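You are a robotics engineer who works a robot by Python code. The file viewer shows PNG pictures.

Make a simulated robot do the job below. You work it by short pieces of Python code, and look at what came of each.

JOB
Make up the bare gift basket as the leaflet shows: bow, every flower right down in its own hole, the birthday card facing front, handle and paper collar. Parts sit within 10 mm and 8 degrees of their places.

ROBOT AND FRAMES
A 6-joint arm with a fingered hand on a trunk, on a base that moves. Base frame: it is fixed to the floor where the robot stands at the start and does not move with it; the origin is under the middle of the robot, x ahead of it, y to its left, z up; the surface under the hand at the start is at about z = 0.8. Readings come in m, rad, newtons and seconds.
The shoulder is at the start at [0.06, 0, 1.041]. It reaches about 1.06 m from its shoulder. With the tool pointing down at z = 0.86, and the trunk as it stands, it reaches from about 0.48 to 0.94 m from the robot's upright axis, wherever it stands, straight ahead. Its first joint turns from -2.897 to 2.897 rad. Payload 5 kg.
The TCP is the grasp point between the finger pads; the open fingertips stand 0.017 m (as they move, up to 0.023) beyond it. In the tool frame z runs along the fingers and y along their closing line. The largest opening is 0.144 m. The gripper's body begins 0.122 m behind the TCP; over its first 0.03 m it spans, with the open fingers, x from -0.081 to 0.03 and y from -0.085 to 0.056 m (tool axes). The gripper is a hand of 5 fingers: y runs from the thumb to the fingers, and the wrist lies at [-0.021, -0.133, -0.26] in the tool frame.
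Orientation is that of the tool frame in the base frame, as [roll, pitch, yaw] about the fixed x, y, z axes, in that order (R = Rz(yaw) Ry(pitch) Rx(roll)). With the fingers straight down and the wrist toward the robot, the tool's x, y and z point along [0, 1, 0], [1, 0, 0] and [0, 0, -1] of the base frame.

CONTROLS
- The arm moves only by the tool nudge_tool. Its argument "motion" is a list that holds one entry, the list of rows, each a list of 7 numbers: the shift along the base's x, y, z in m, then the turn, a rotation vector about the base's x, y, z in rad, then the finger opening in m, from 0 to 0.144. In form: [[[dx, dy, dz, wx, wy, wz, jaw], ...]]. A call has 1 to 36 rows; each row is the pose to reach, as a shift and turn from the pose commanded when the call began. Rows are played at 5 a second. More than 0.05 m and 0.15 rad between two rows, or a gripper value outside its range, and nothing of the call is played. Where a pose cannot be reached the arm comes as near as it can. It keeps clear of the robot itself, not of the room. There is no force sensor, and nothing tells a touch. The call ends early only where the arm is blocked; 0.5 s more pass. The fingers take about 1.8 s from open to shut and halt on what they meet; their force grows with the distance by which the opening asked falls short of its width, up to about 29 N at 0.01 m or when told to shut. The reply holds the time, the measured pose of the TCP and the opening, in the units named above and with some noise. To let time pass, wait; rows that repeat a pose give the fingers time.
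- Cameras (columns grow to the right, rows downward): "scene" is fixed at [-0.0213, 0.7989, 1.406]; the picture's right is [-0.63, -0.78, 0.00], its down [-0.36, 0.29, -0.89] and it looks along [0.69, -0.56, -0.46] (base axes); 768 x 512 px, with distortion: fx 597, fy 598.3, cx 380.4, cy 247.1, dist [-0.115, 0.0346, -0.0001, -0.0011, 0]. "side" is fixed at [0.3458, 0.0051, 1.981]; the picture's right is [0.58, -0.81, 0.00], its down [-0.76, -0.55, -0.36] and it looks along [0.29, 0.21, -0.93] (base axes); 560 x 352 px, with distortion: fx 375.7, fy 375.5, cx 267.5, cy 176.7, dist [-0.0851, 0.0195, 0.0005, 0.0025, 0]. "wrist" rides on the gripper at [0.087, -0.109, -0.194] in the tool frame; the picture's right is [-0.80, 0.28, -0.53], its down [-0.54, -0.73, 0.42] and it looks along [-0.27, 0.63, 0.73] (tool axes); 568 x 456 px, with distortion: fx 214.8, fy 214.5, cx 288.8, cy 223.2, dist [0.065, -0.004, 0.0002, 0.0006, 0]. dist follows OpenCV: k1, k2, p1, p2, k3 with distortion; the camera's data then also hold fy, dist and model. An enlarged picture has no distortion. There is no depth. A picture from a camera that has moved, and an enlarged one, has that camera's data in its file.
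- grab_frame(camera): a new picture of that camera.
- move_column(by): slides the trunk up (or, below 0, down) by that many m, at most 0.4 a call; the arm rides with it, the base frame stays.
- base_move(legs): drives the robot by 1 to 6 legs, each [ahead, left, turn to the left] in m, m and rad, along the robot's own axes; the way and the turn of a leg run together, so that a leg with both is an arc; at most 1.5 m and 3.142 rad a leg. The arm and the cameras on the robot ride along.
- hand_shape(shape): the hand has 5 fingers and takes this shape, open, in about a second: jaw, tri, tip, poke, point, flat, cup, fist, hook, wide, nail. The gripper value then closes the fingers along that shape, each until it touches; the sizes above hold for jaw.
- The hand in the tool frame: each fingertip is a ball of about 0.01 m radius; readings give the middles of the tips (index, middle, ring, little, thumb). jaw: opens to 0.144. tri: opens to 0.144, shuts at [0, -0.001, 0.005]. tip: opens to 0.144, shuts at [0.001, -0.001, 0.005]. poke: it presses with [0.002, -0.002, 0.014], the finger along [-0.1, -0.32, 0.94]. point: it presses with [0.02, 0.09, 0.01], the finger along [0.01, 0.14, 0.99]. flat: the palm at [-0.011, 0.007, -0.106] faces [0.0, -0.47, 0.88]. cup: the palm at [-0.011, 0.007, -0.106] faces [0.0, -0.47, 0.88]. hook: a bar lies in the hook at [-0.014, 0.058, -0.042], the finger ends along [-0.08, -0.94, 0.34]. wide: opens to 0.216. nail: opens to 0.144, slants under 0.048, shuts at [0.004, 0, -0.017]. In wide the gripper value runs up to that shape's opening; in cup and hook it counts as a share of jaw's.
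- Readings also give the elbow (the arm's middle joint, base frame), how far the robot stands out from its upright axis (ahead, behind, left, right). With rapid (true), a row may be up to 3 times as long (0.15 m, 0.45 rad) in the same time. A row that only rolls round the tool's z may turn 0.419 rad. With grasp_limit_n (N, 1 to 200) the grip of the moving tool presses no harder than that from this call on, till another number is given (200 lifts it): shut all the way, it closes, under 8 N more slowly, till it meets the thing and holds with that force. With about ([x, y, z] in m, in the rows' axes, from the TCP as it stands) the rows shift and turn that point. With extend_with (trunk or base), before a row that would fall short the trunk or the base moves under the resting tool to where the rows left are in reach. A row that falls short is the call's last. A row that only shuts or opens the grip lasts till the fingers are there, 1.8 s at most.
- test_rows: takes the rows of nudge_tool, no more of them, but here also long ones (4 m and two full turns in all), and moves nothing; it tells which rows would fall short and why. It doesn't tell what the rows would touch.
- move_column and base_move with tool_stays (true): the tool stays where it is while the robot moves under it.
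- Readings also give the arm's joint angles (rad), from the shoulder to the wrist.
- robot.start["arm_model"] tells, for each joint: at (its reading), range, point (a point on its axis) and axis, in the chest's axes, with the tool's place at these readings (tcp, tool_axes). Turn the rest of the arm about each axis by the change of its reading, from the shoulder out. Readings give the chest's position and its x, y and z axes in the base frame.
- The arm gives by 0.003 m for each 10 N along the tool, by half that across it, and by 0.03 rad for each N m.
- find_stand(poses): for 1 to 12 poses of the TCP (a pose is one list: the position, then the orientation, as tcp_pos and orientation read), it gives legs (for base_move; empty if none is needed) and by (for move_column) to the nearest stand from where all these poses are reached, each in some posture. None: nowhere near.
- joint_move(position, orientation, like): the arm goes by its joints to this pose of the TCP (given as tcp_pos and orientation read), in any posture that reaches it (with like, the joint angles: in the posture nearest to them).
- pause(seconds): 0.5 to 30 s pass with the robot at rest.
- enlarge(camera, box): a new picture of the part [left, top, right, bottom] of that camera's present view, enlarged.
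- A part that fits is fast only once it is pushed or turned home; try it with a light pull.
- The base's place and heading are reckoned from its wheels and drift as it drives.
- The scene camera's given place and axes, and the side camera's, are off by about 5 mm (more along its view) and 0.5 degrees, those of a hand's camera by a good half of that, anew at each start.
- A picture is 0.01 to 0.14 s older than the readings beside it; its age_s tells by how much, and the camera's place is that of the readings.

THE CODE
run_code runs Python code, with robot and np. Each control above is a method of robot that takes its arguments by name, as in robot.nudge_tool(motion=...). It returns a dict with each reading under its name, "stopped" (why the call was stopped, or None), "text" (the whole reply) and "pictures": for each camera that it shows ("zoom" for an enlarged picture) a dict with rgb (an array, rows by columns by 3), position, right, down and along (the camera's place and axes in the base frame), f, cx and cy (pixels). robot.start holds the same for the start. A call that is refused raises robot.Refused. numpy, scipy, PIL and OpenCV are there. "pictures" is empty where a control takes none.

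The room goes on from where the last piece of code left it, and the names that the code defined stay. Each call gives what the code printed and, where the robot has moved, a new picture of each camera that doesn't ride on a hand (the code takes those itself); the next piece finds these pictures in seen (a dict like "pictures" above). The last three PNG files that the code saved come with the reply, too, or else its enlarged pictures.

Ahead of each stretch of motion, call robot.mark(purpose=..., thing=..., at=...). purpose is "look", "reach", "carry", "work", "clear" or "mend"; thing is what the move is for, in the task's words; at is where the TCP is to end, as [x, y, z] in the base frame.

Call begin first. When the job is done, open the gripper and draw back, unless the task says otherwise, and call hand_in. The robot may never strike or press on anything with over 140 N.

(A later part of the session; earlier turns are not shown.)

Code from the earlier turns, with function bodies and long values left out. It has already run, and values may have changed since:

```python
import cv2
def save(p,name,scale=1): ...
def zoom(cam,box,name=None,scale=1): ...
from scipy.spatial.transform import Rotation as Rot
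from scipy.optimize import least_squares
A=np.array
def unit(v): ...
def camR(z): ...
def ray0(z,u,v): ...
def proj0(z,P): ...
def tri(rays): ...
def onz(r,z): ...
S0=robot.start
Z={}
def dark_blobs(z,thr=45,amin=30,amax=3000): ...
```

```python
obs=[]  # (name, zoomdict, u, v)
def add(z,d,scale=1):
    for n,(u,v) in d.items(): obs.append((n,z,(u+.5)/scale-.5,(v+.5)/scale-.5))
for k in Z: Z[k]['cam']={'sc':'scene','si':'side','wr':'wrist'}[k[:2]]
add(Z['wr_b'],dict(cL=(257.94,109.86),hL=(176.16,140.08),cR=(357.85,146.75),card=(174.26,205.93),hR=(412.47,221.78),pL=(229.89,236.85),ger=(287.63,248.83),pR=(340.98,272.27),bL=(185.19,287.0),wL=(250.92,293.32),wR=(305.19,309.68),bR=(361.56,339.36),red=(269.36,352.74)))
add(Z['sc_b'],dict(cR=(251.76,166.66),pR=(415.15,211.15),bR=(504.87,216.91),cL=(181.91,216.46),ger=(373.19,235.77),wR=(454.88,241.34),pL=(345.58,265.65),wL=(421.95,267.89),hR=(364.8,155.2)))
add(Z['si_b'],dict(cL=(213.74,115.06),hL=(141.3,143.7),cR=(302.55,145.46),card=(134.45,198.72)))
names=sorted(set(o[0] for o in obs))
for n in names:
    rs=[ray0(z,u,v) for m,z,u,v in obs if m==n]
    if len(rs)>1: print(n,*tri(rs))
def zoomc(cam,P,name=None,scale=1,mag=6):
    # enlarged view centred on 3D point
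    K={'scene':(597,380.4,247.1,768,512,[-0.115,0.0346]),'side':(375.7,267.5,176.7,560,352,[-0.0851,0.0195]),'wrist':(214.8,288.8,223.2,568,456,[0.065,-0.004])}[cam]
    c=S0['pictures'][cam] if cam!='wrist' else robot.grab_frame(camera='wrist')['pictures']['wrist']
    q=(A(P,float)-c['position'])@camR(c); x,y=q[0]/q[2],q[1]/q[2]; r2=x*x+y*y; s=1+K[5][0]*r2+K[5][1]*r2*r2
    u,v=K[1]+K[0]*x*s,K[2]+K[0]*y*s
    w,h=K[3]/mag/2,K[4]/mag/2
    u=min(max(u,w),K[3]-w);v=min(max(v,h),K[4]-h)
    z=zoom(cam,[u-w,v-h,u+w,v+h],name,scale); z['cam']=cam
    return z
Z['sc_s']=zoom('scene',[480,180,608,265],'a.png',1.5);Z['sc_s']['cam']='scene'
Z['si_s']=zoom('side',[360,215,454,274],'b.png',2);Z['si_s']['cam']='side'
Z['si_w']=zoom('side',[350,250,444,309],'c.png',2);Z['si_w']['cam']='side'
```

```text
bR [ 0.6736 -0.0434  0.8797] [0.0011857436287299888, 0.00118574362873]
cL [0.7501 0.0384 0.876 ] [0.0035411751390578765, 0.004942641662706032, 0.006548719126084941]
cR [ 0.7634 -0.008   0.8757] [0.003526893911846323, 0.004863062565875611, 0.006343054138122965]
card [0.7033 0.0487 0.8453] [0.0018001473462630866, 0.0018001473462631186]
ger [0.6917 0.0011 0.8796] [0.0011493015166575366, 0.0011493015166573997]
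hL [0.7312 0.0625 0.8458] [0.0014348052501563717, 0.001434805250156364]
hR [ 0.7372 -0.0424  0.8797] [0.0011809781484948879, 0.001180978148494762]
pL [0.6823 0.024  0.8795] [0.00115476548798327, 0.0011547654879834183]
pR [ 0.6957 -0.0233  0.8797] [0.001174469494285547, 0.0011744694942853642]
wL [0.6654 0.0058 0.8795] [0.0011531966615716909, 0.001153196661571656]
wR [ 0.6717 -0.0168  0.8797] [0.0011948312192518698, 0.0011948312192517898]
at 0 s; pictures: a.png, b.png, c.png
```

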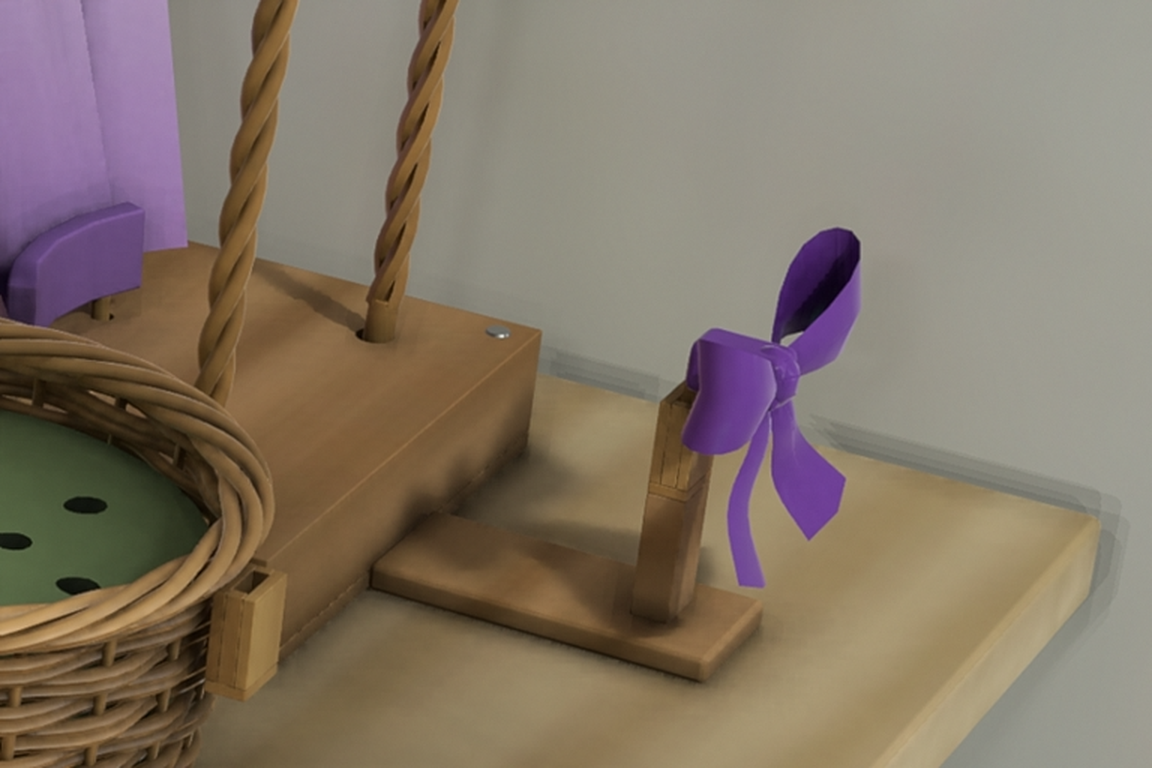

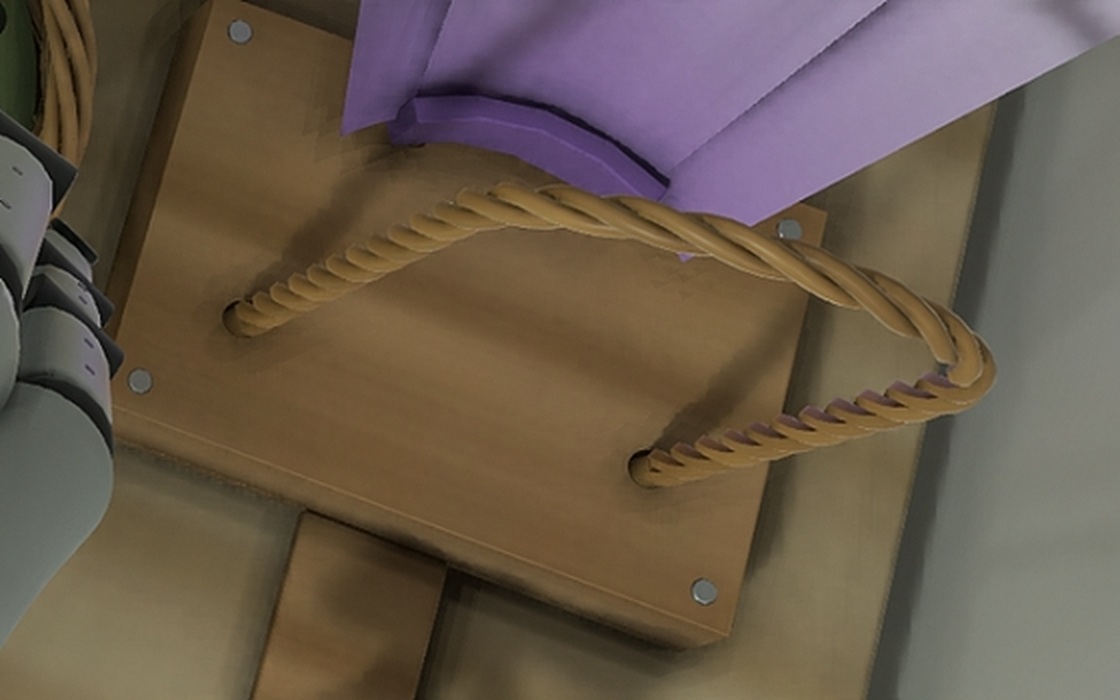

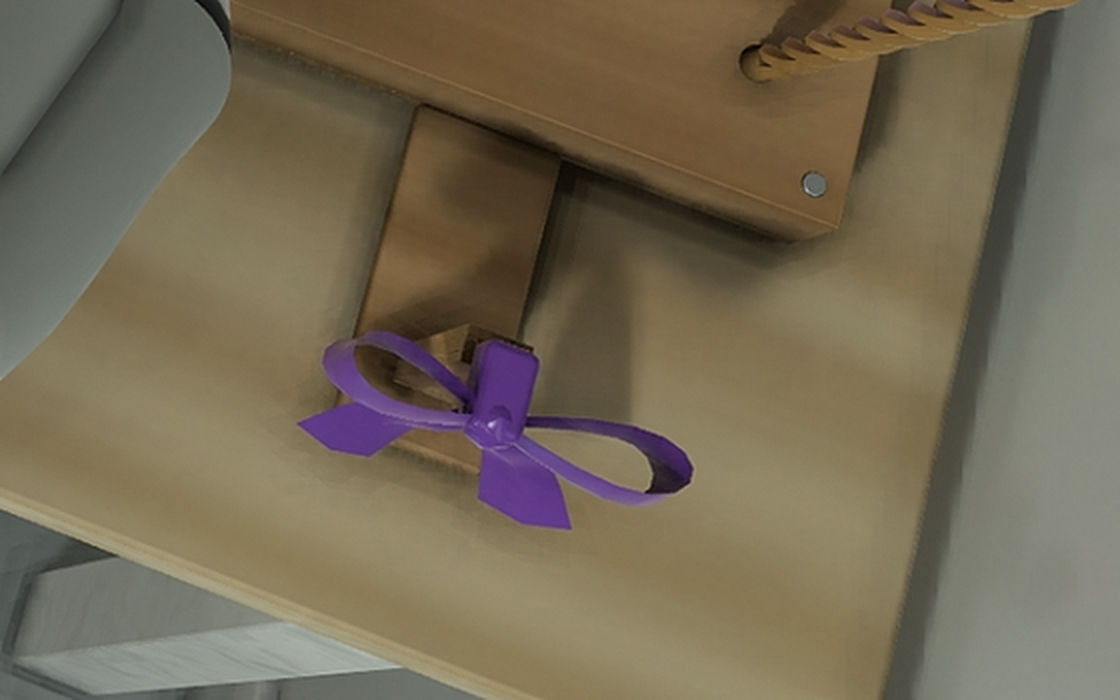

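```python
add(Z['sc_s'],dict(sFR=(498,331),shR=(374,335)),1.5)
add(Z['si_s'],dict(sBL=(239,31),sFL=(140,380),sFR=(704,591),sBR=(789,230),shL=(238,318),shR=(645,468)),2)
add(Z['wr_b'],dict(sBL=(1013,480),sFL=(978,860),shL=(1063,780)),2)
def zz(key,cam,box,name=None,scale=None):
    z=zoom(cam,box,name,scale or (1.5 if cam=='scene' else 2)); z['cam']=cam; Z[key]=z; return z
zz('sc_r1','scene',[195,395,323,480],'a.png')
zz('sc_r2','scene',[325,290,453,375],'b.png')
zz('sc_r3','scene',[255,345,383,430],'c.png')
```

```text
at 0 s; pictures: a.png, b.png, c.png
```

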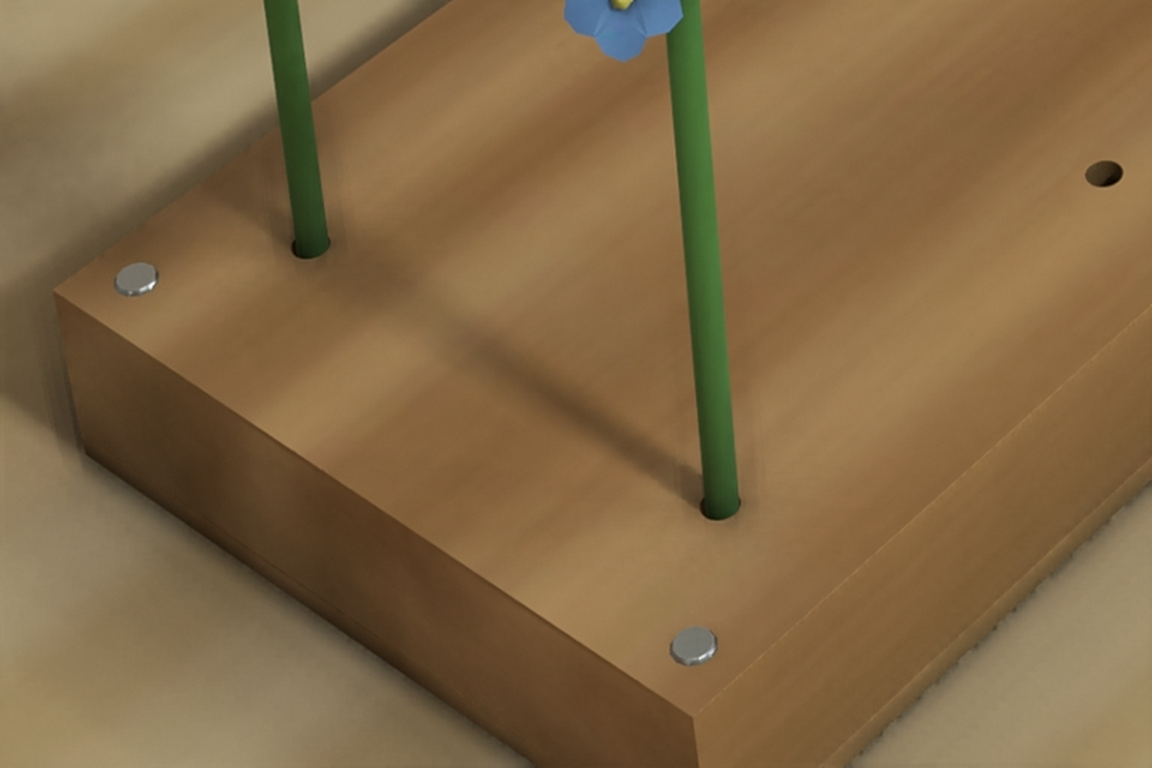

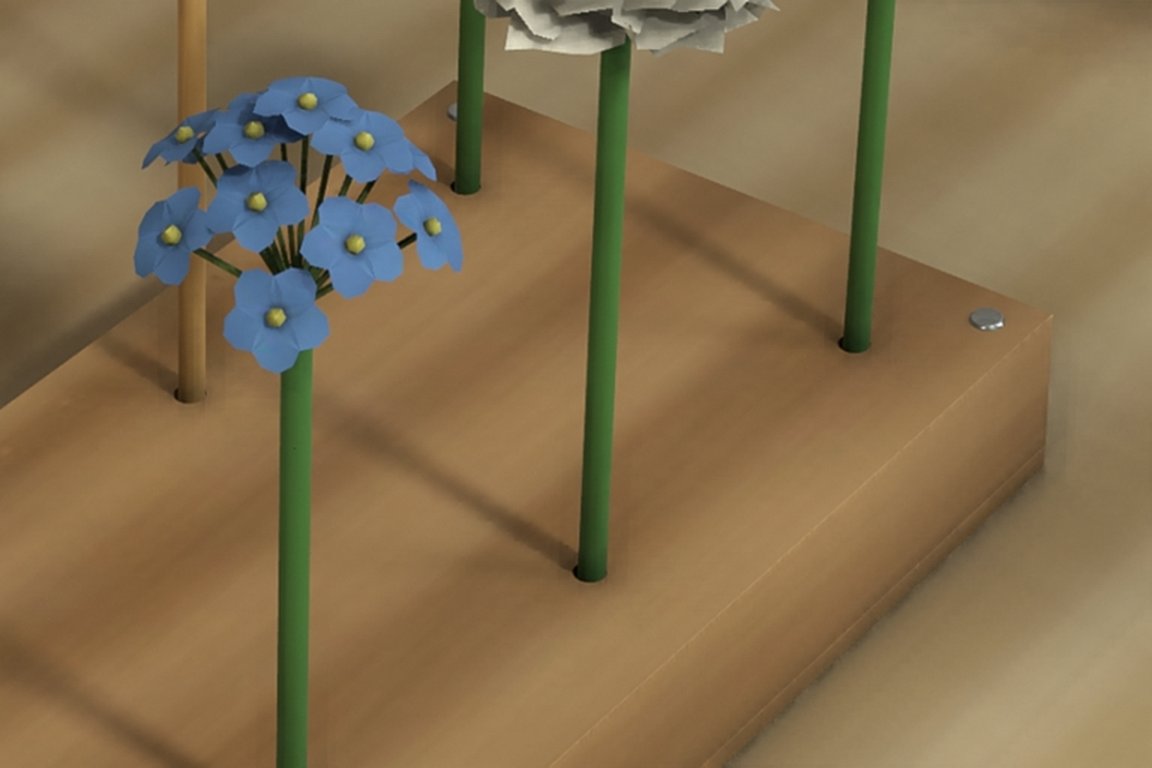

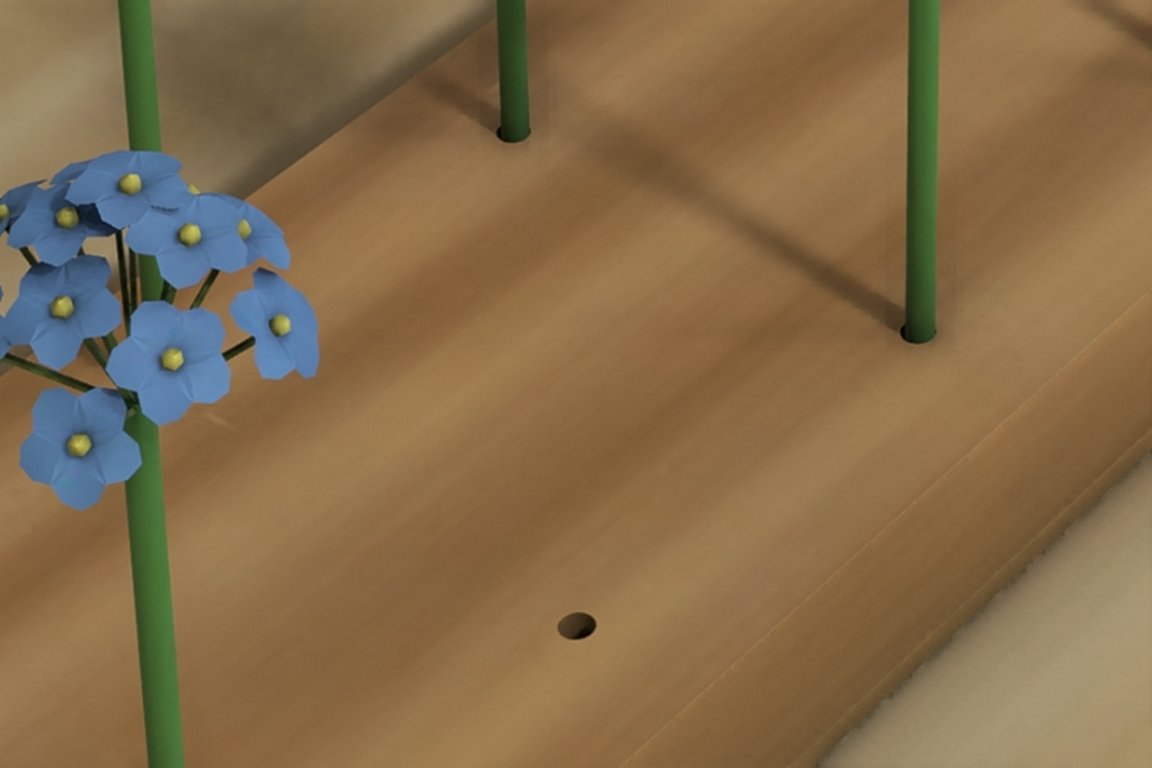

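```python
zz('si_r1','side',[135,140,229,199],'a.png')
zz('si_r2','side',[195,165,289,224],'b.png')
zz('wr_r','wrist',[35,160,155,256],'c.png')
```

```text
at 0 s; pictures: a.png, b.png, c.png
```

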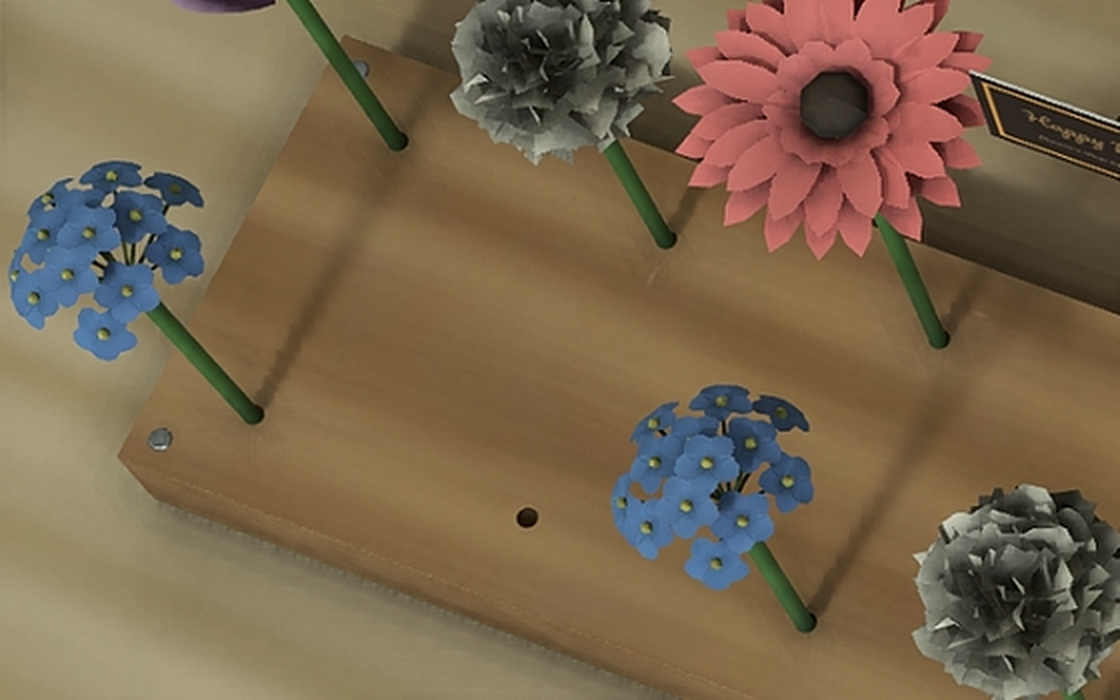

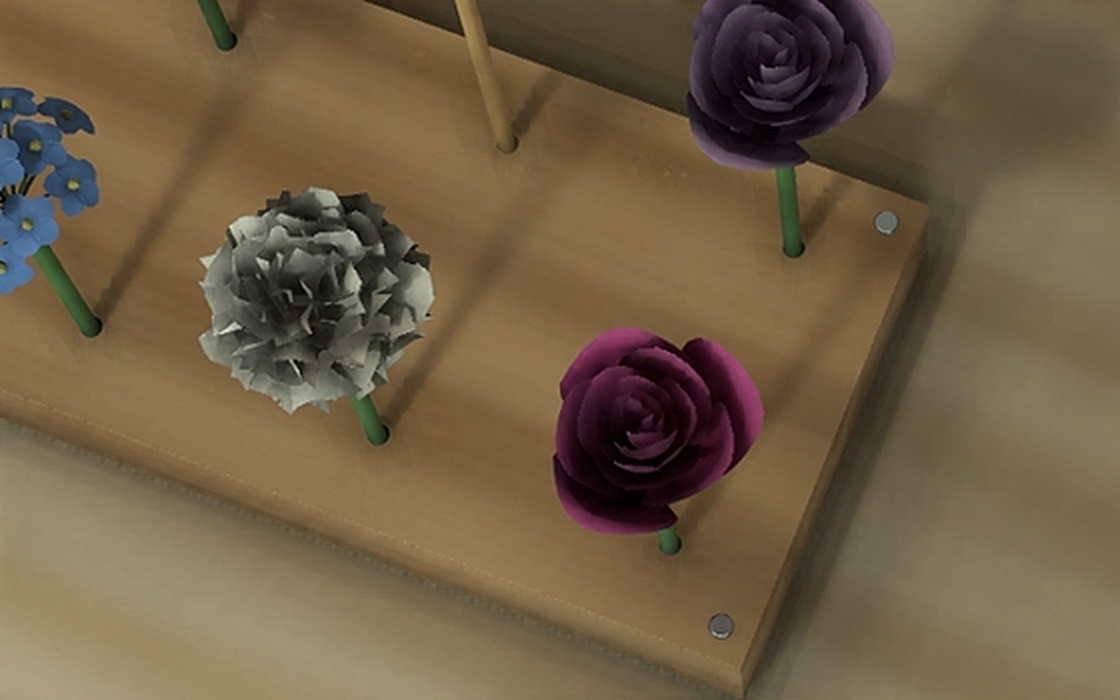

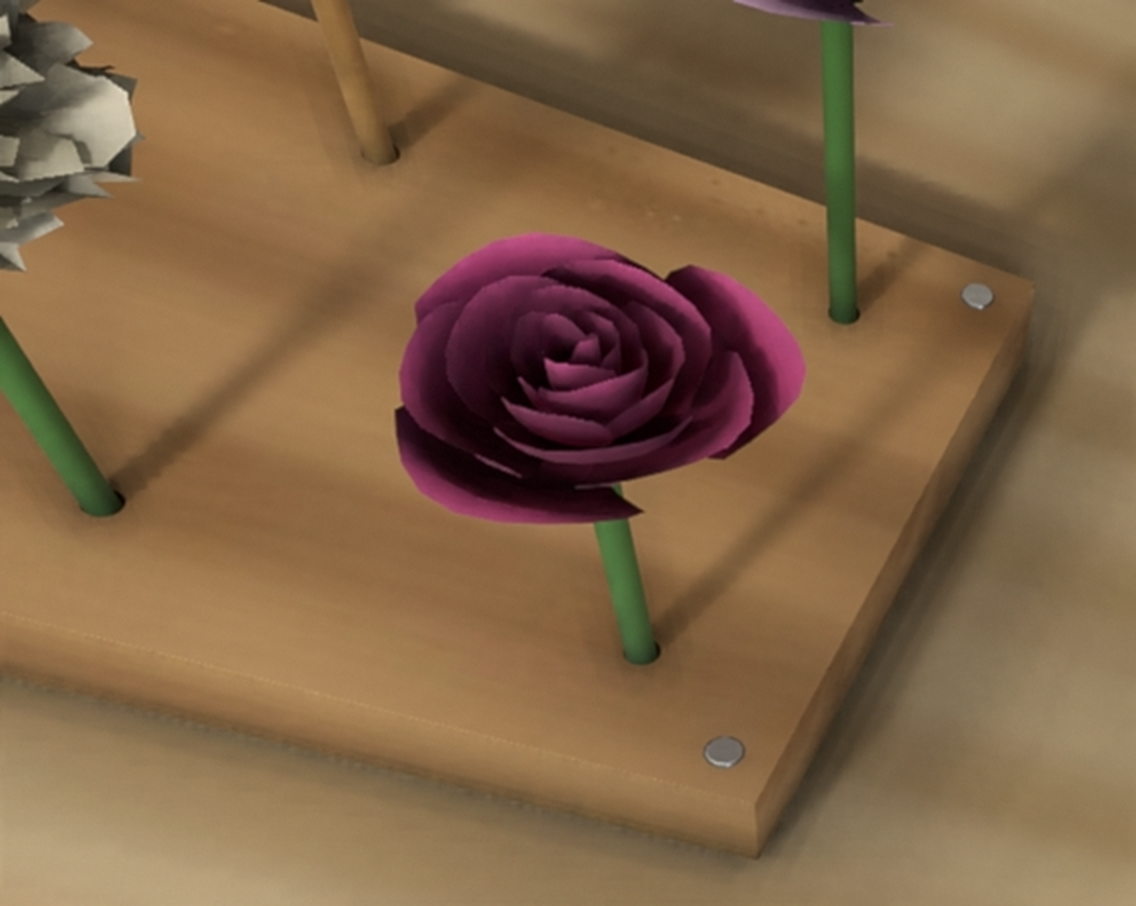

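```python
add(Z['sc_r1'],dict(rBL=(136,277),rFL=(694,645),k_p1=(310.5,246),k_b1=(720,506),k_e=(1104,173),rcFL=(694,717),rcBL=(54,291)),1.5)
add(Z['sc_r2'],dict(rFR=(987,318),k_card=(190,395),k_p2=(466,187),k_w2=(590,572),k_red=(855,344),rcFR=(1053,316),rcBR=(455,80)),1.5)
add(Z['sc_r3'],dict(k_ger=(513,132),k_b2=(918,333)),1.5)
add(Z['si_r1'],dict(rFL=(160,438),k_p1=(398,140),k_b1=(253,414),k_e=(527,517),k_w1=(666,239),k_ger=(939,339),k_b2=(806,622),rcFL=(118,456),rcBL=(346,35)),2)
add(Z['si_r2'],dict(rFR=(721,626),rBR=(886,222),k_card=(507,143),k_p2=(793,248),k_w2=(378,435),k_red=(670,544),rcBR=(928,204)),2)
add(Z['wr_r'],dict(rFR=(724,750),rBR=(978,294),k_card=(380,153),k_p2=(843,313),k_w2=(102,502),k_red=(641,652),rcFR=(757,803),rcBR=(1034,282)),2)
rr=[robot.grab_frame(camera='wrist') for i in range(8)]
print(A([list(r['tcp_pos'])+list(r['orientation'])+list(r['pictures']['wrist']['position'])+list(r['pictures']['wrist']['along']) for r in rr]))
print(A([r['joint angles'] for r in rr]))
CAL={'scene':np.zeros(6),'side':np.zeros(6),'wrist':np.zeros(6)}
def cpose(z,cal=None):
    c=(cal or CAL)[z['cam']]; R0=camR(z)
    return A(z['position'])+R0@c[:3], R0@Rot.from_rotvec(c[3:]).as_matrix()
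def ray(z,u,v,scale=1):
    u=(u+.5)/scale-.5; v=(v+.5)/scale-.5
    o,R=cpose(z); return o,unit(R@A([(u-z['cx'])/z['f'],(v-z['cy'])/z['f'],1.]))
def proj(z,P,scale=1,cal=None):
    o,R=cpose(z,cal); q=(A(P,float)-o)@R
    return (np.stack([z['cx']+z['f']*q[...,0]/q[...,2],z['cy']+z['f']*q[...,1]/q[...,2]],-1)+.5)*scale-.5
planes=[['cL','cR','hL','hR','card','pL','pR','ger','bL','bR','wL','wR','red'],['k_p1','k_b1','k_e','k_w1','k_ger','k_b2','k_card','k_p2','k_w2','k_red','rcFL','rcBL','rcFR','rcBR'],['rBL','rFL','rFR','rBR'],['sFR','sBL','sFL','sBR'],['shL','shR']]
PT={}
def bundle(verbose=True):
    global CAL
    names=sorted(set(o[0] for o in obs)); idx={n:i for i,n in enumerate(names)}
    P0=[]
    for n in names:
        rs=[ray(z,u,v) for m,z,u,v in obs if m==n]
        P0.append(PT[n] if n in PT else (tri(rs)[0] if len(rs)>1 and np.linalg.norm(rs[0][0]-rs[-1][0])>.05 else onz(rs[0],0.85)))
    x0=np.concatenate([CAL['scene'],CAL['side'],CAL['wrist'],A(P0).ravel()])
    sig=A([.004,.004,.008,.006,.006,.006]*2+[.002,.002,.003,.003,.003,.003])
    R0s=[camR(z) for n,z,u,v in obs]
    def f(x,det=False):
        cal={'scene':x[:6],'side':x[6:12],'wrist':x[12:18]}; P=x[18:].reshape(-1,3)
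        dR={k:Rot.from_rotvec(c[3:]).as_matrix() for k,c in cal.items()}
        r=[]
        for (n,z,u,v),R0 in zip(obs,R0s):
            q=((P[idx[n]]-z['position'])@R0-cal[z['cam']][:3])@dR[z['cam']]
            r.append([(z['cx']+z['f']*q[0]/q[2]-u),(z['cy']+z['f']*q[1]/q[2]-v)])
        r=A(r)
        if det: return r
        out=[r.ravel()/0.7,x[:18]/sig]
        for pl in planes:
            zs=A([P[idx[n],2] for n in pl if n in idx]); out.append((zs-zs.mean())/0.0002)
        return np.concatenate(out)
    s=least_squares(f,x0,loss='soft_l1',x_scale=0.001)
    x=s.x; CAL={'scene':x[:6],'side':x[6:12],'wrist':x[12:18]}
    for n in names: PT[n]=x[18:].reshape(-1,3)[idx[n]]
    r=f(x,True)
    if verbose:
        print(CAL,'rms',np.sqrt((r**2).mean()))
        for o,e in zip(obs,r):
            if np.abs(e).max()>1.5: print('  big',o[0],o[1]['cam'],e)
bundle()
for n in PT: print(n,PT[n])
```

```text
Traceback (most recent call last):
  File "code10", line 9, in <module>
    print(A([list(r['tcp_pos'])+list(r['orientation'])+list(r['pictures']['wrist']['position'])+list(r['pictures']['wrist']['along']) for r in rr]))
                  ~^^^^^^^^^^^
KeyError: 'tcp_pos'
at 0 s; pictures: none, as the robot has not moved
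```

```python
print(rr[0].keys(), rr[0]['pictures']['wrist'].keys())
print(A([list(r['pictures']['wrist']['position'])+list(r['pictures']['wrist']['along'])+list(r['pictures']['wrist']['right']) for r in rr]))
CAL={'scene':np.zeros(6),'side':np.zeros(6),'wrist':np.zeros(6)}
def cpose(z,cal=None):
    c=(cal or CAL)[z['cam']]; R0=camR(z)
    return A(z['position'])+R0@c[:3], R0@Rot.from_rotvec(c[3:]).as_matrix()
def ray(z,u,v,scale=1):
    u=(u+.5)/scale-.5; v=(v+.5)/scale-.5
    o,R=cpose(z); return o,unit(R@A([(u-z['cx'])/z['f'],(v-z['cy'])/z['f'],1.]))
def proj(z,P,scale=1,cal=None):
    o,R=cpose(z,cal); q=(A(P,float)-o)@R
    return (np.stack([z['cx']+z['f']*q[...,0]/q[...,2],z['cy']+z['f']*q[...,1]/q[...,2]],-1)+.5)*scale-.5
planes=[['cL','cR','hL','hR','card','pL','pR','ger','bL','bR','wL','wR','red'],['k_p1','k_b1','k_e','k_w1','k_ger','k_b2','k_card','k_p2','k_w2','k_red','rcFL','rcBL','rcFR','rcBR'],['rBL','rFL','rFR','rBR'],['sFR','sBL','sFL','sBR'],['shL','shR']]
PT={}
def bundle(verbose=True):
    global CAL
    names=sorted(set(o[0] for o in obs)); idx={n:i for i,n in enumerate(names)}
    P0=[]
    for n in names:
        rs=[ray(z,u,v) for m,z,u,v in obs if m==n]
        P0.append(PT[n] if n in PT else (tri(rs)[0] if len(rs)>1 and np.linalg.norm(rs[0][0]-rs[-1][0])>.05 else onz(rs[0],0.85)))
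    x0=np.concatenate([CAL['scene'],CAL['side'],CAL['wrist'],A(P0).ravel()])
    sig=A([.004,.004,.008,.006,.006,.006]*2+[.002,.002,.003,.003,.003,.003])
    R0s=[camR(z) for n,z,u,v in obs]
    def f(x,det=False):
        cal={'scene':x[:6],'side':x[6:12],'wrist':x[12:18]}; P=x[18:].reshape(-1,3)
        dR={k:Rot.from_rotvec(c[3:]).as_matrix() for k,c in cal.items()}
        r=[]
        for (n,z,u,v),R0 in zip(obs,R0s):
            q=((P[idx[n]]-z['position'])@R0-cal[z['cam']][:3])@dR[z['cam']]
            r.append([(z['cx']+z['f']*q[0]/q[2]-u),(z['cy']+z['f']*q[1]/q[2]-v)])
        r=A(r)
        if det: return r
        out=[r.ravel()/0.7,x[:18]/sig]
        for pl in planes:
            zs=A([P[idx[n],2] for n in pl if n in idx]); out.append((zs-zs.mean())/0.0002)
        return np.concatenate(out)
    s=least_squares(f,x0,loss='soft_l1',x_scale=0.001)
    x=s.x; CAL={'scene':x[:6],'side':x[6:12],'wrist':x[12:18]}
    for n in names: PT[n]=x[18:].reshape(-1,3)[idx[n]]
    r=f(x,True)
    if verbose:
        print(CAL,'rms',np.sqrt((r**2).mean()))
        for o,e in zip(obs,r):
            if np.abs(e).max()>1.5: print('  big',o[0],o[1]['cam'],e)
bundle()
for n in PT: print(n,PT[n])
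```

```text
dict_keys(['stopped', 'text', 'taken', 'pictures']) dict_keys(['position', 'right', 'down', 'along', 'f', 'cx', 'cy', 'fy', 'dist', 'model', 'age_s', 'rgb'])
[[ 0.4143  0.0818  1.3324  0.627  -0.2672 -0.7317  0.2843 -0.796   0.5344]
 [ 0.4143  0.0818  1.3324  0.627  -0.2672 -0.7317  0.2843 -0.796   0.5344]
 [ 0.4143  0.0818  1.3324  0.627  -0.2672 -0.7317  0.2843 -0.796   0.5344]
 [ 0.4143  0.0818  1.3324  0.627  -0.2672 -0.7317  0.2843 -0.796   0.5344]
 [ 0.4143  0.0818  1.3324  0.627  -0.2672 -0.7317  0.2843 -0.796   0.5344]
 [ 0.4143  0.0818  1.3324  0.627  -0.2672 -0.7317  0.2843 -0.796   0.5344]
 [ 0.4143  0.0818  1.3324  0.627  -0.2672 -0.7317  0.2843 -0.796   0.5344]
 [ 0.4143  0.0818  1.3324  0.627  -0.2672 -0.7317  0.2843 -0.796   0.5344]]
{'scene': array([-0.0016,  0.0004, -0.0025,  0.0003, -0.0014,  0.002 ]), 'side': array([-0.0011,  0.0019,  0.0056, -0.0063, -0.0031, -0.0027]), 'wrist': array([ 0.0007, -0.0002, -0.    , -0.0006, -0.0001,  0.    ])} rms 0.23653511728255244
bL [0.6556 0.029  0.8772]
bR [ 0.6765 -0.0444  0.8772]
cL [0.7459 0.0399 0.8772]
cR [ 0.7589 -0.0061  0.8772]
card [0.6839 0.0488 0.8772]
ger [0.6947 0.0005 0.8772]
hL [0.7106 0.0619 0.8772]
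hR [ 0.7406 -0.0434  0.8772]
k_b1 [0.486  0.5651 0.8342]
k_b2 [0.5293 0.4015 0.8341]
k_card [0.6375 0.3427 0.8341]
k_e [0.5078 0.4832 0.8342]
k_ger [0.616  0.4245 0.8342]
k_p1 [0.5727 0.5881 0.8341]
k_p2 [0.6591 0.2609 0.8342]
k_red [0.5726 0.2378 0.8342]
k_w1 [0.5942 0.5064 0.8341]
k_w2 [0.551  0.3196 0.8341]
pL [0.6852 0.0236 0.8772]
pR [ 0.6987 -0.0241  0.8772]
rBL [0.583  0.6122 0.8347]
rBR [0.6802 0.2447 0.8347]
rFL [0.4653 0.5811 0.8347]
rFR [0.5628 0.2135 0.8347]
rcBL [0.5889 0.623  0.834 ]
rcBR [0.6909 0.2384 0.8342]
rcFL [0.4545 0.5873 0.8341]
rcFR [0.5567 0.2024 0.834 ]
red [ 0.6498 -0.0123  0.8772]
sBL [ 0.7931 -0.1038  0.835 ]
sBR [ 0.8316 -0.25    0.835 ]
sFL [ 0.695  -0.1299  0.835 ]
sFR [ 0.7335 -0.2761  0.835 ]
shL [ 0.725  -0.1431  0.8352]
shR [ 0.7527 -0.2486  0.8351]
wL [0.6682 0.0053 0.8772]
wR [ 0.6746 -0.0175  0.8772]
at 0 s; pictures: none, as the robot has not moved
```

```python
zz('si_L1','side',[180,5,274,64],'a.png')
zz('si_L2','side',[245,75,339,134],'b.png')
zz('si_L3','side',[250,25,344,84],'c.png')
zz('sc_L1','scene',[60,100,188,185]);zz('sc_L2','scene',[175,65,303,150]);zz('sc_L3','scene',[100,150,228,235]);zz('sc_L4','scene',[200,120,328,205]);zz('sc_L5','scene',[125,205,253,290]);zz('sc_L6','scene',[215,155,343,240])
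```

```text
at 0 s; pictures: a.png, b.png, c.png
```

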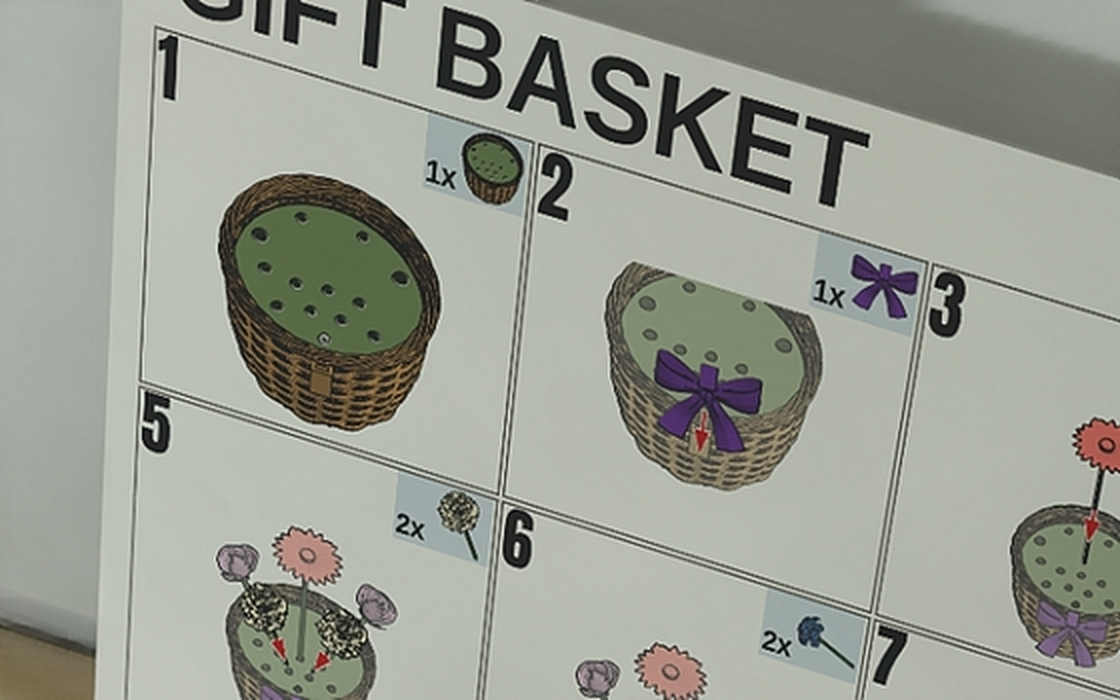

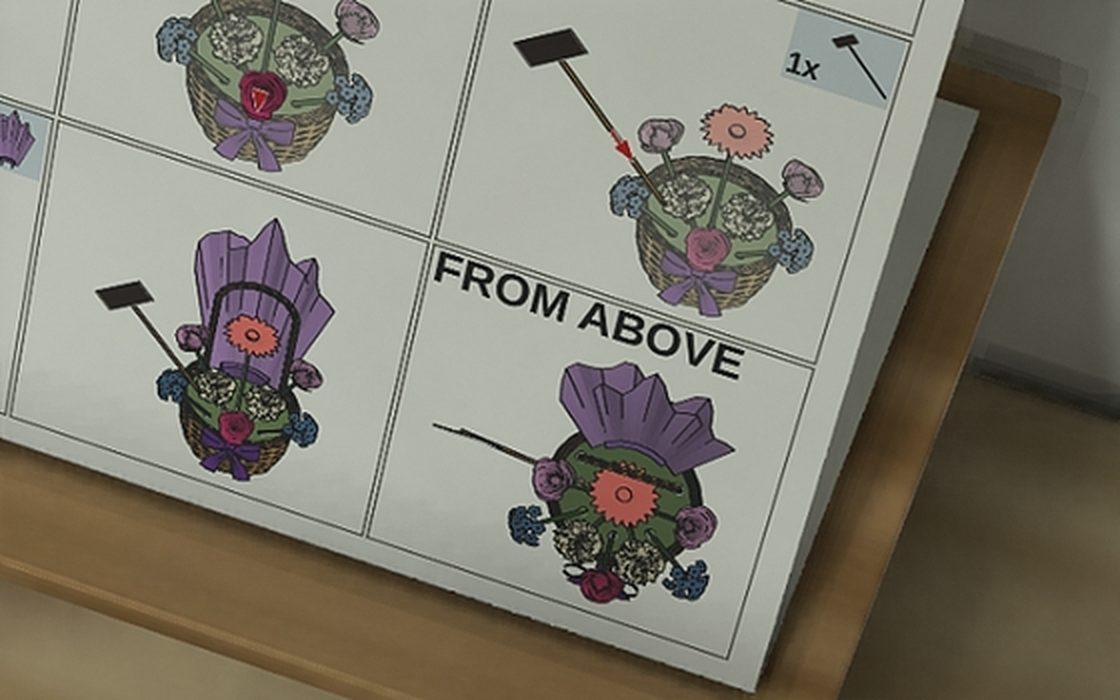

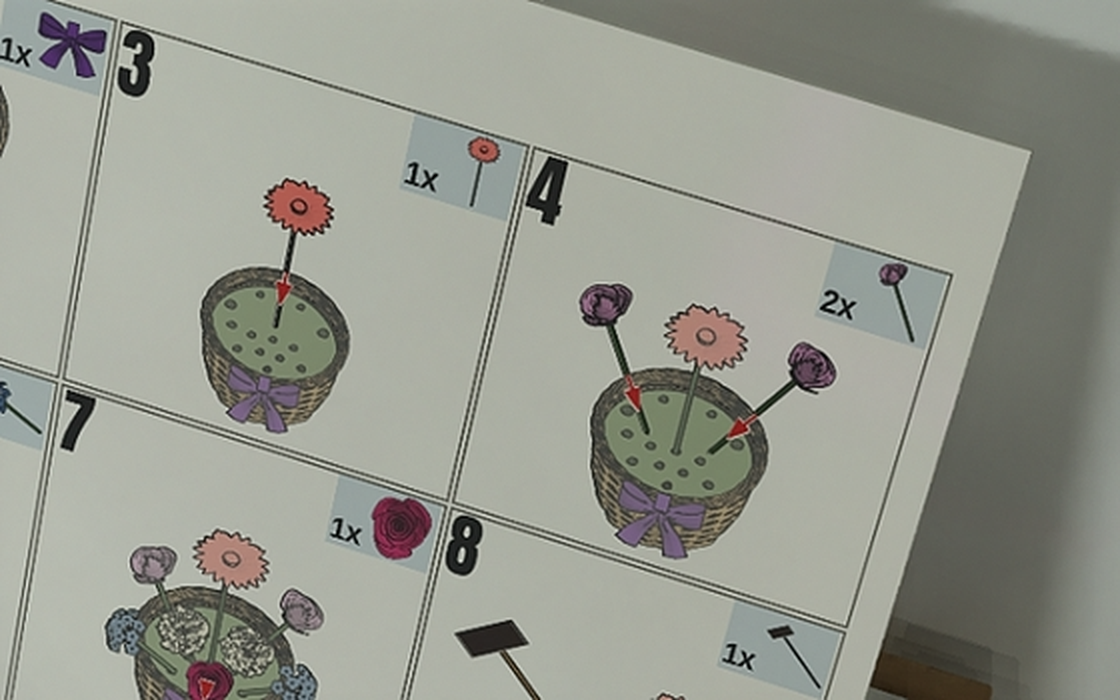

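```python
save(Z['sc_L1'],'a.png',1.5);save(Z['sc_L2'],'b.png',1.5);save(Z['sc_L6'],'c.png',1.5)
```

```text
at 0 s; pictures: a.png, b.png, c.png
```

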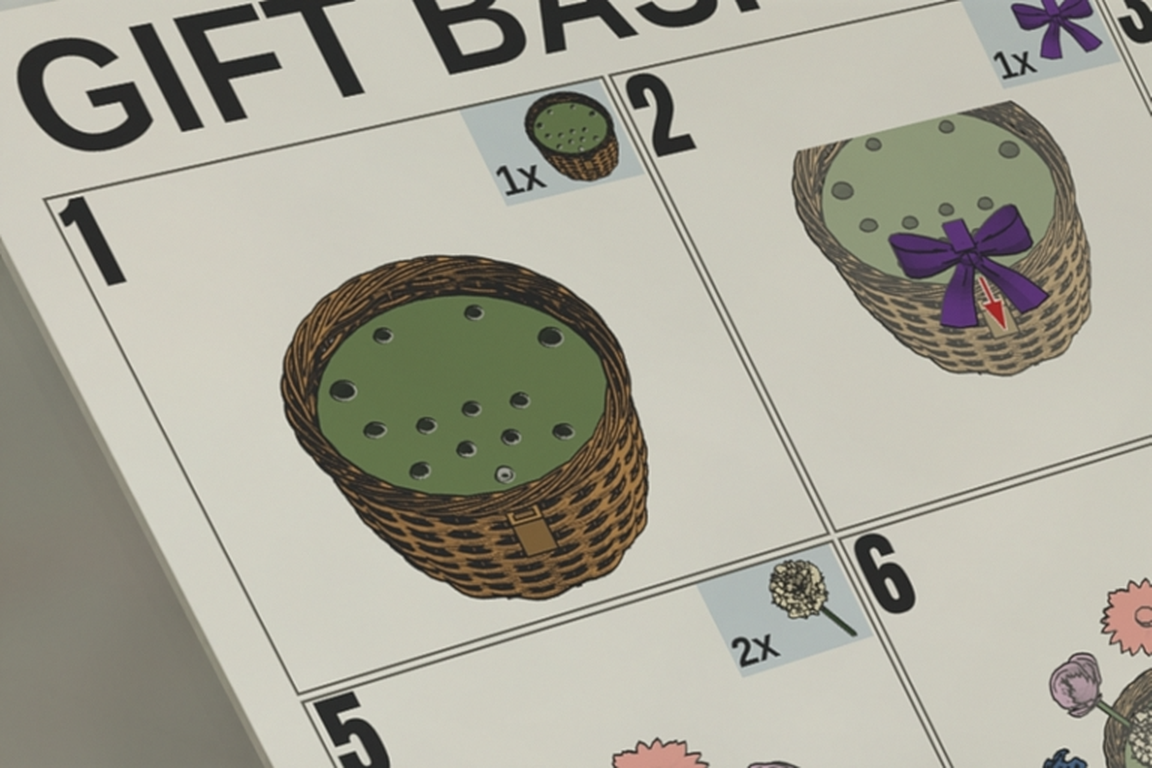

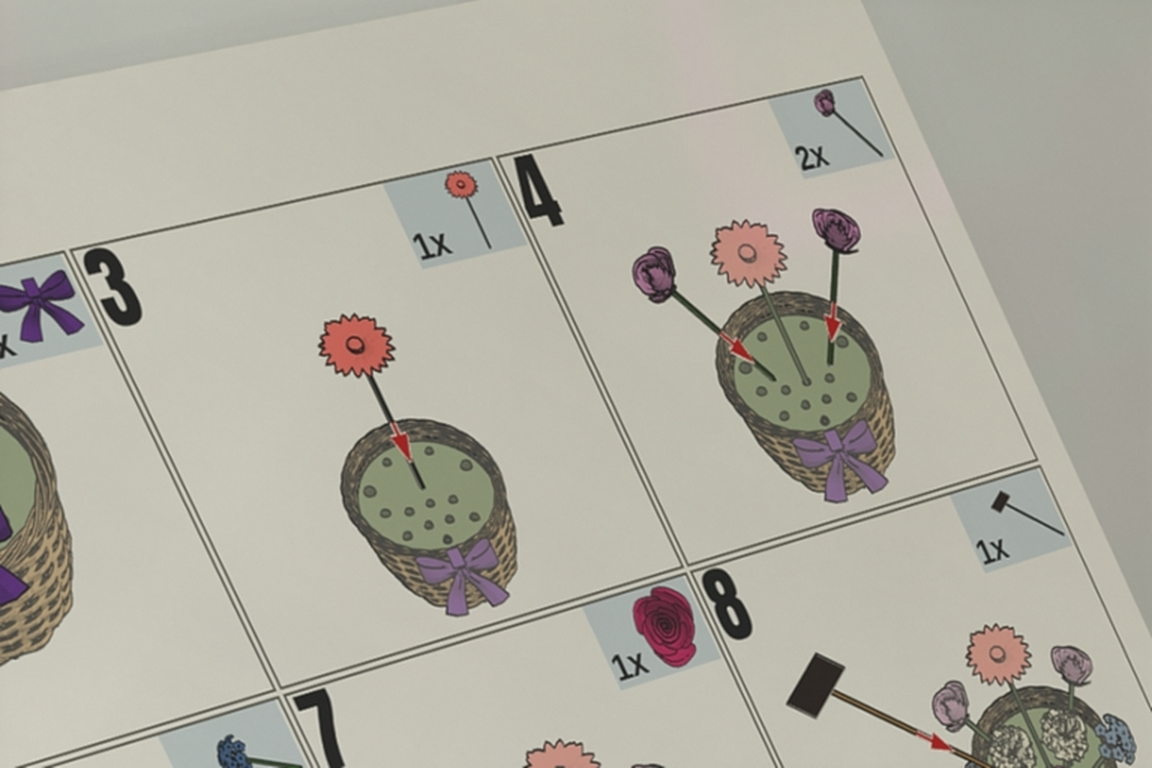

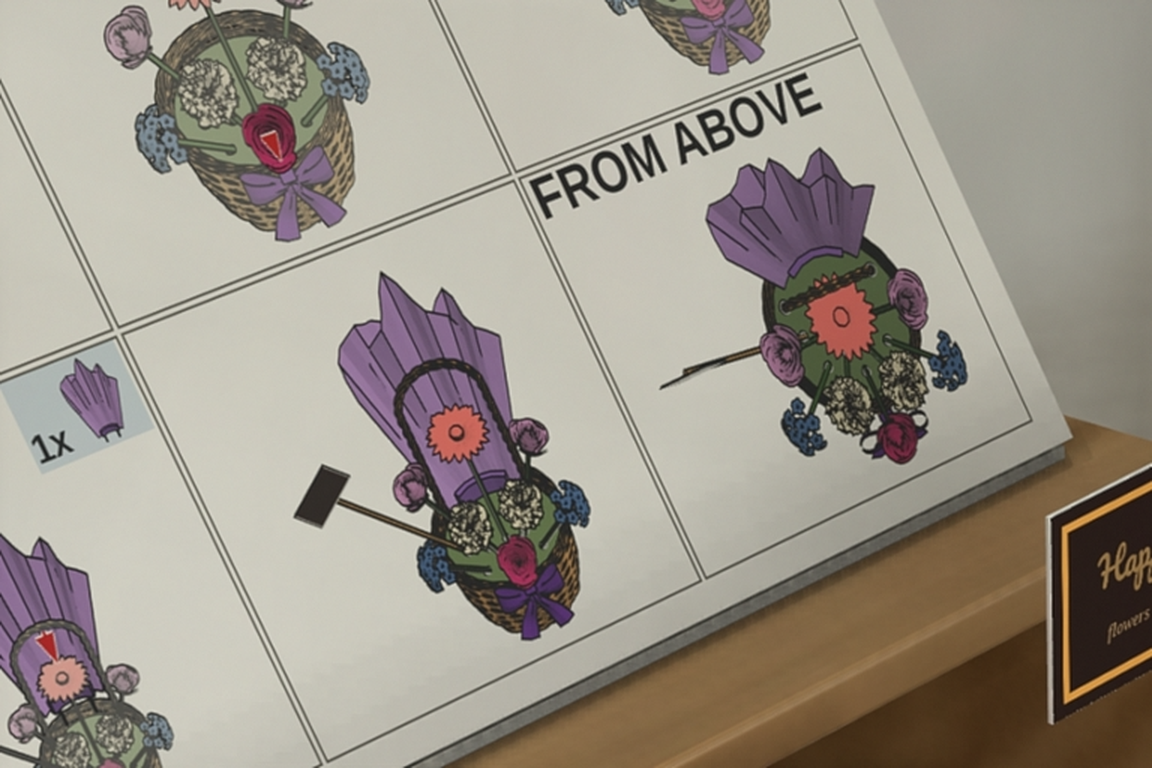

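```python
add(Z['sc_L1'],dict(L_TL=(44,199),L_1BL=(299,694),L_2TL=(609,75)),1.5)
add(Z['sc_L2'],dict(L_TR=(862,77),L_4BR=(1037,460),L_4TL=(498,157)),1.5)
add(Z['sc_L6'],dict(L_BR=(1031,420),L_12BL=(706,578),L_12TR=(861,45)),1.5)
add(Z['si_L1'],dict(L_TL=(156,26),L_1BL=(140,380),L_2TL=(540,143)),2)
add(Z['si_L3'],dict(L_TR=(952,273),L_4BR=(846,626),L_4TL=(533,148)),2)
add(Z['si_L2'],dict(L_BR=(727,659),L_12BL=(368,537),L_12TR=(812,368)),2)
bundle()
LP=A([PT[n] for n in PT if n.startswith('L_')]); c=LP.mean(0); nL=np.linalg.svd(LP-c)[2][2]; print(nL,(LP-c)@nL)
ex=unit(PT['L_TR']-PT['L_TL']); ey=PT['L_BR']-PT['L_TR']; print(ex,ey,ex@unit(ey),np.linalg.norm(PT['L_TR']-PT['L_TL']),np.linalg.norm(ey))
ey=unit(ey-ex*(ex@ey)); LO=PT['L_TL'].copy(); LW=np.linalg.norm(PT['L_TR']-PT['L_TL'])/4; LH=np.linalg.norm(PT['L_BR']-PT['L_TR'])/3
def panel(i,cam='scene',n=3,S=8000):
    r,c=divmod(i-1,4)
    O=LO+ex*LW*c+ey*LH*r
    acc=0
    for k in range(n):
        z=zoomc(cam,O+ex*LW/2+ey*LH/2)
        U,V=np.meshgrid(np.arange(int(LW*S)),np.arange(int(LH*S)))
        P=O+U[...,None]/S*ex+V[...,None]/S*ey
        q=proj(z,P).astype(np.float32)
        acc=acc+cv2.remap(z['rgb'],q[...,0],q[...,1],cv2.INTER_CUBIC).astype(float)
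    return np.clip(acc/n*1.2,0,255).astype(np.uint8)
PAN={i:panel(i) for i in range(1,13)}
print(PAN[1].shape)
save(PAN[1],'a.png');save(PAN[12],'b.png');save(PAN[11],'c.png')
```

```text
{'scene': array([-0.0017,  0.0002, -0.0028,  0.    , -0.0015,  0.002 ]), 'side': array([-0.0013,  0.0022,  0.0054, -0.0058, -0.0029, -0.0028]), 'wrist': array([ 0.0007, -0.0002,  0.0001, -0.0004, -0.0002,  0.0001])} rms 0.22876185823356368
[ 0.8365  0.2219 -0.5011] [ 0.0002 -0.0004 -0.0001  0.0001  0.0001 -0.0004  0.     -0.      0.0003]
[ 0.257  -0.9664 -0.0004] [-0.1267 -0.0333 -0.2258] -0.0010371522002508922 0.4003149571290189 0.2610692872132926
(696, 800, 3)
at 0 s; pictures: a.png, b.png, c.png
```

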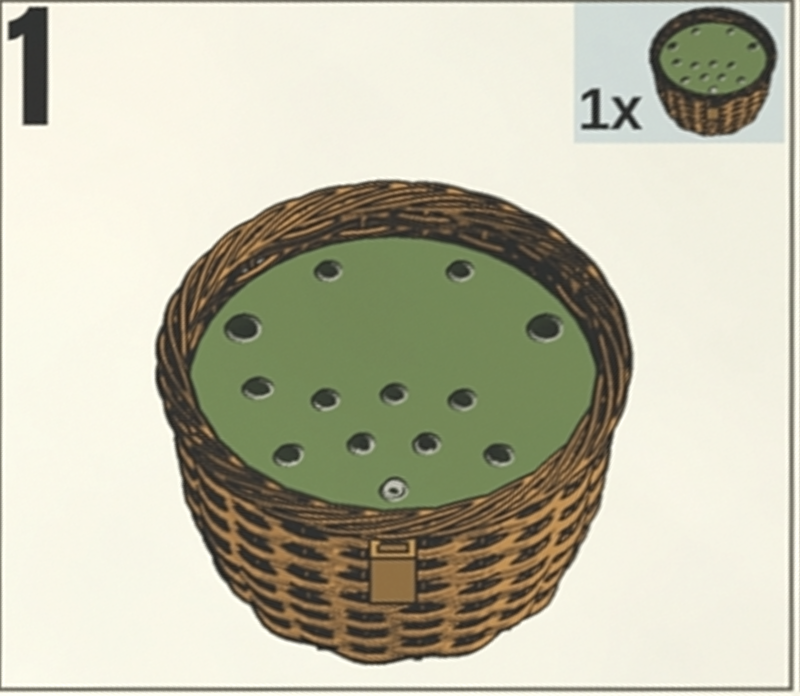

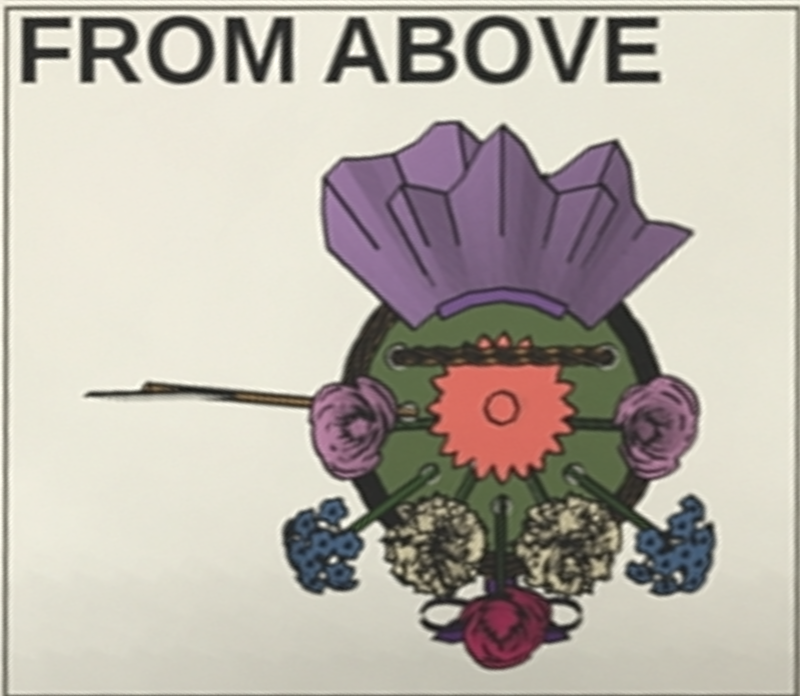

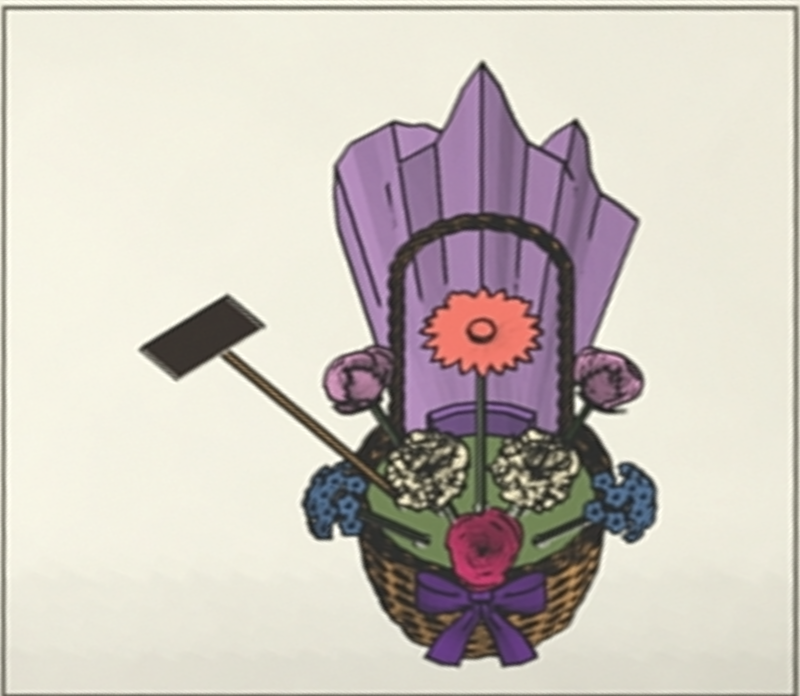

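```python
save(PAN[4],'a.png',1.5);save(PAN[5],'b.png',1.5);save(PAN[6],'c.png',1.5)
```

```text
at 0 s; pictures: a.png, b.png, c.png
```

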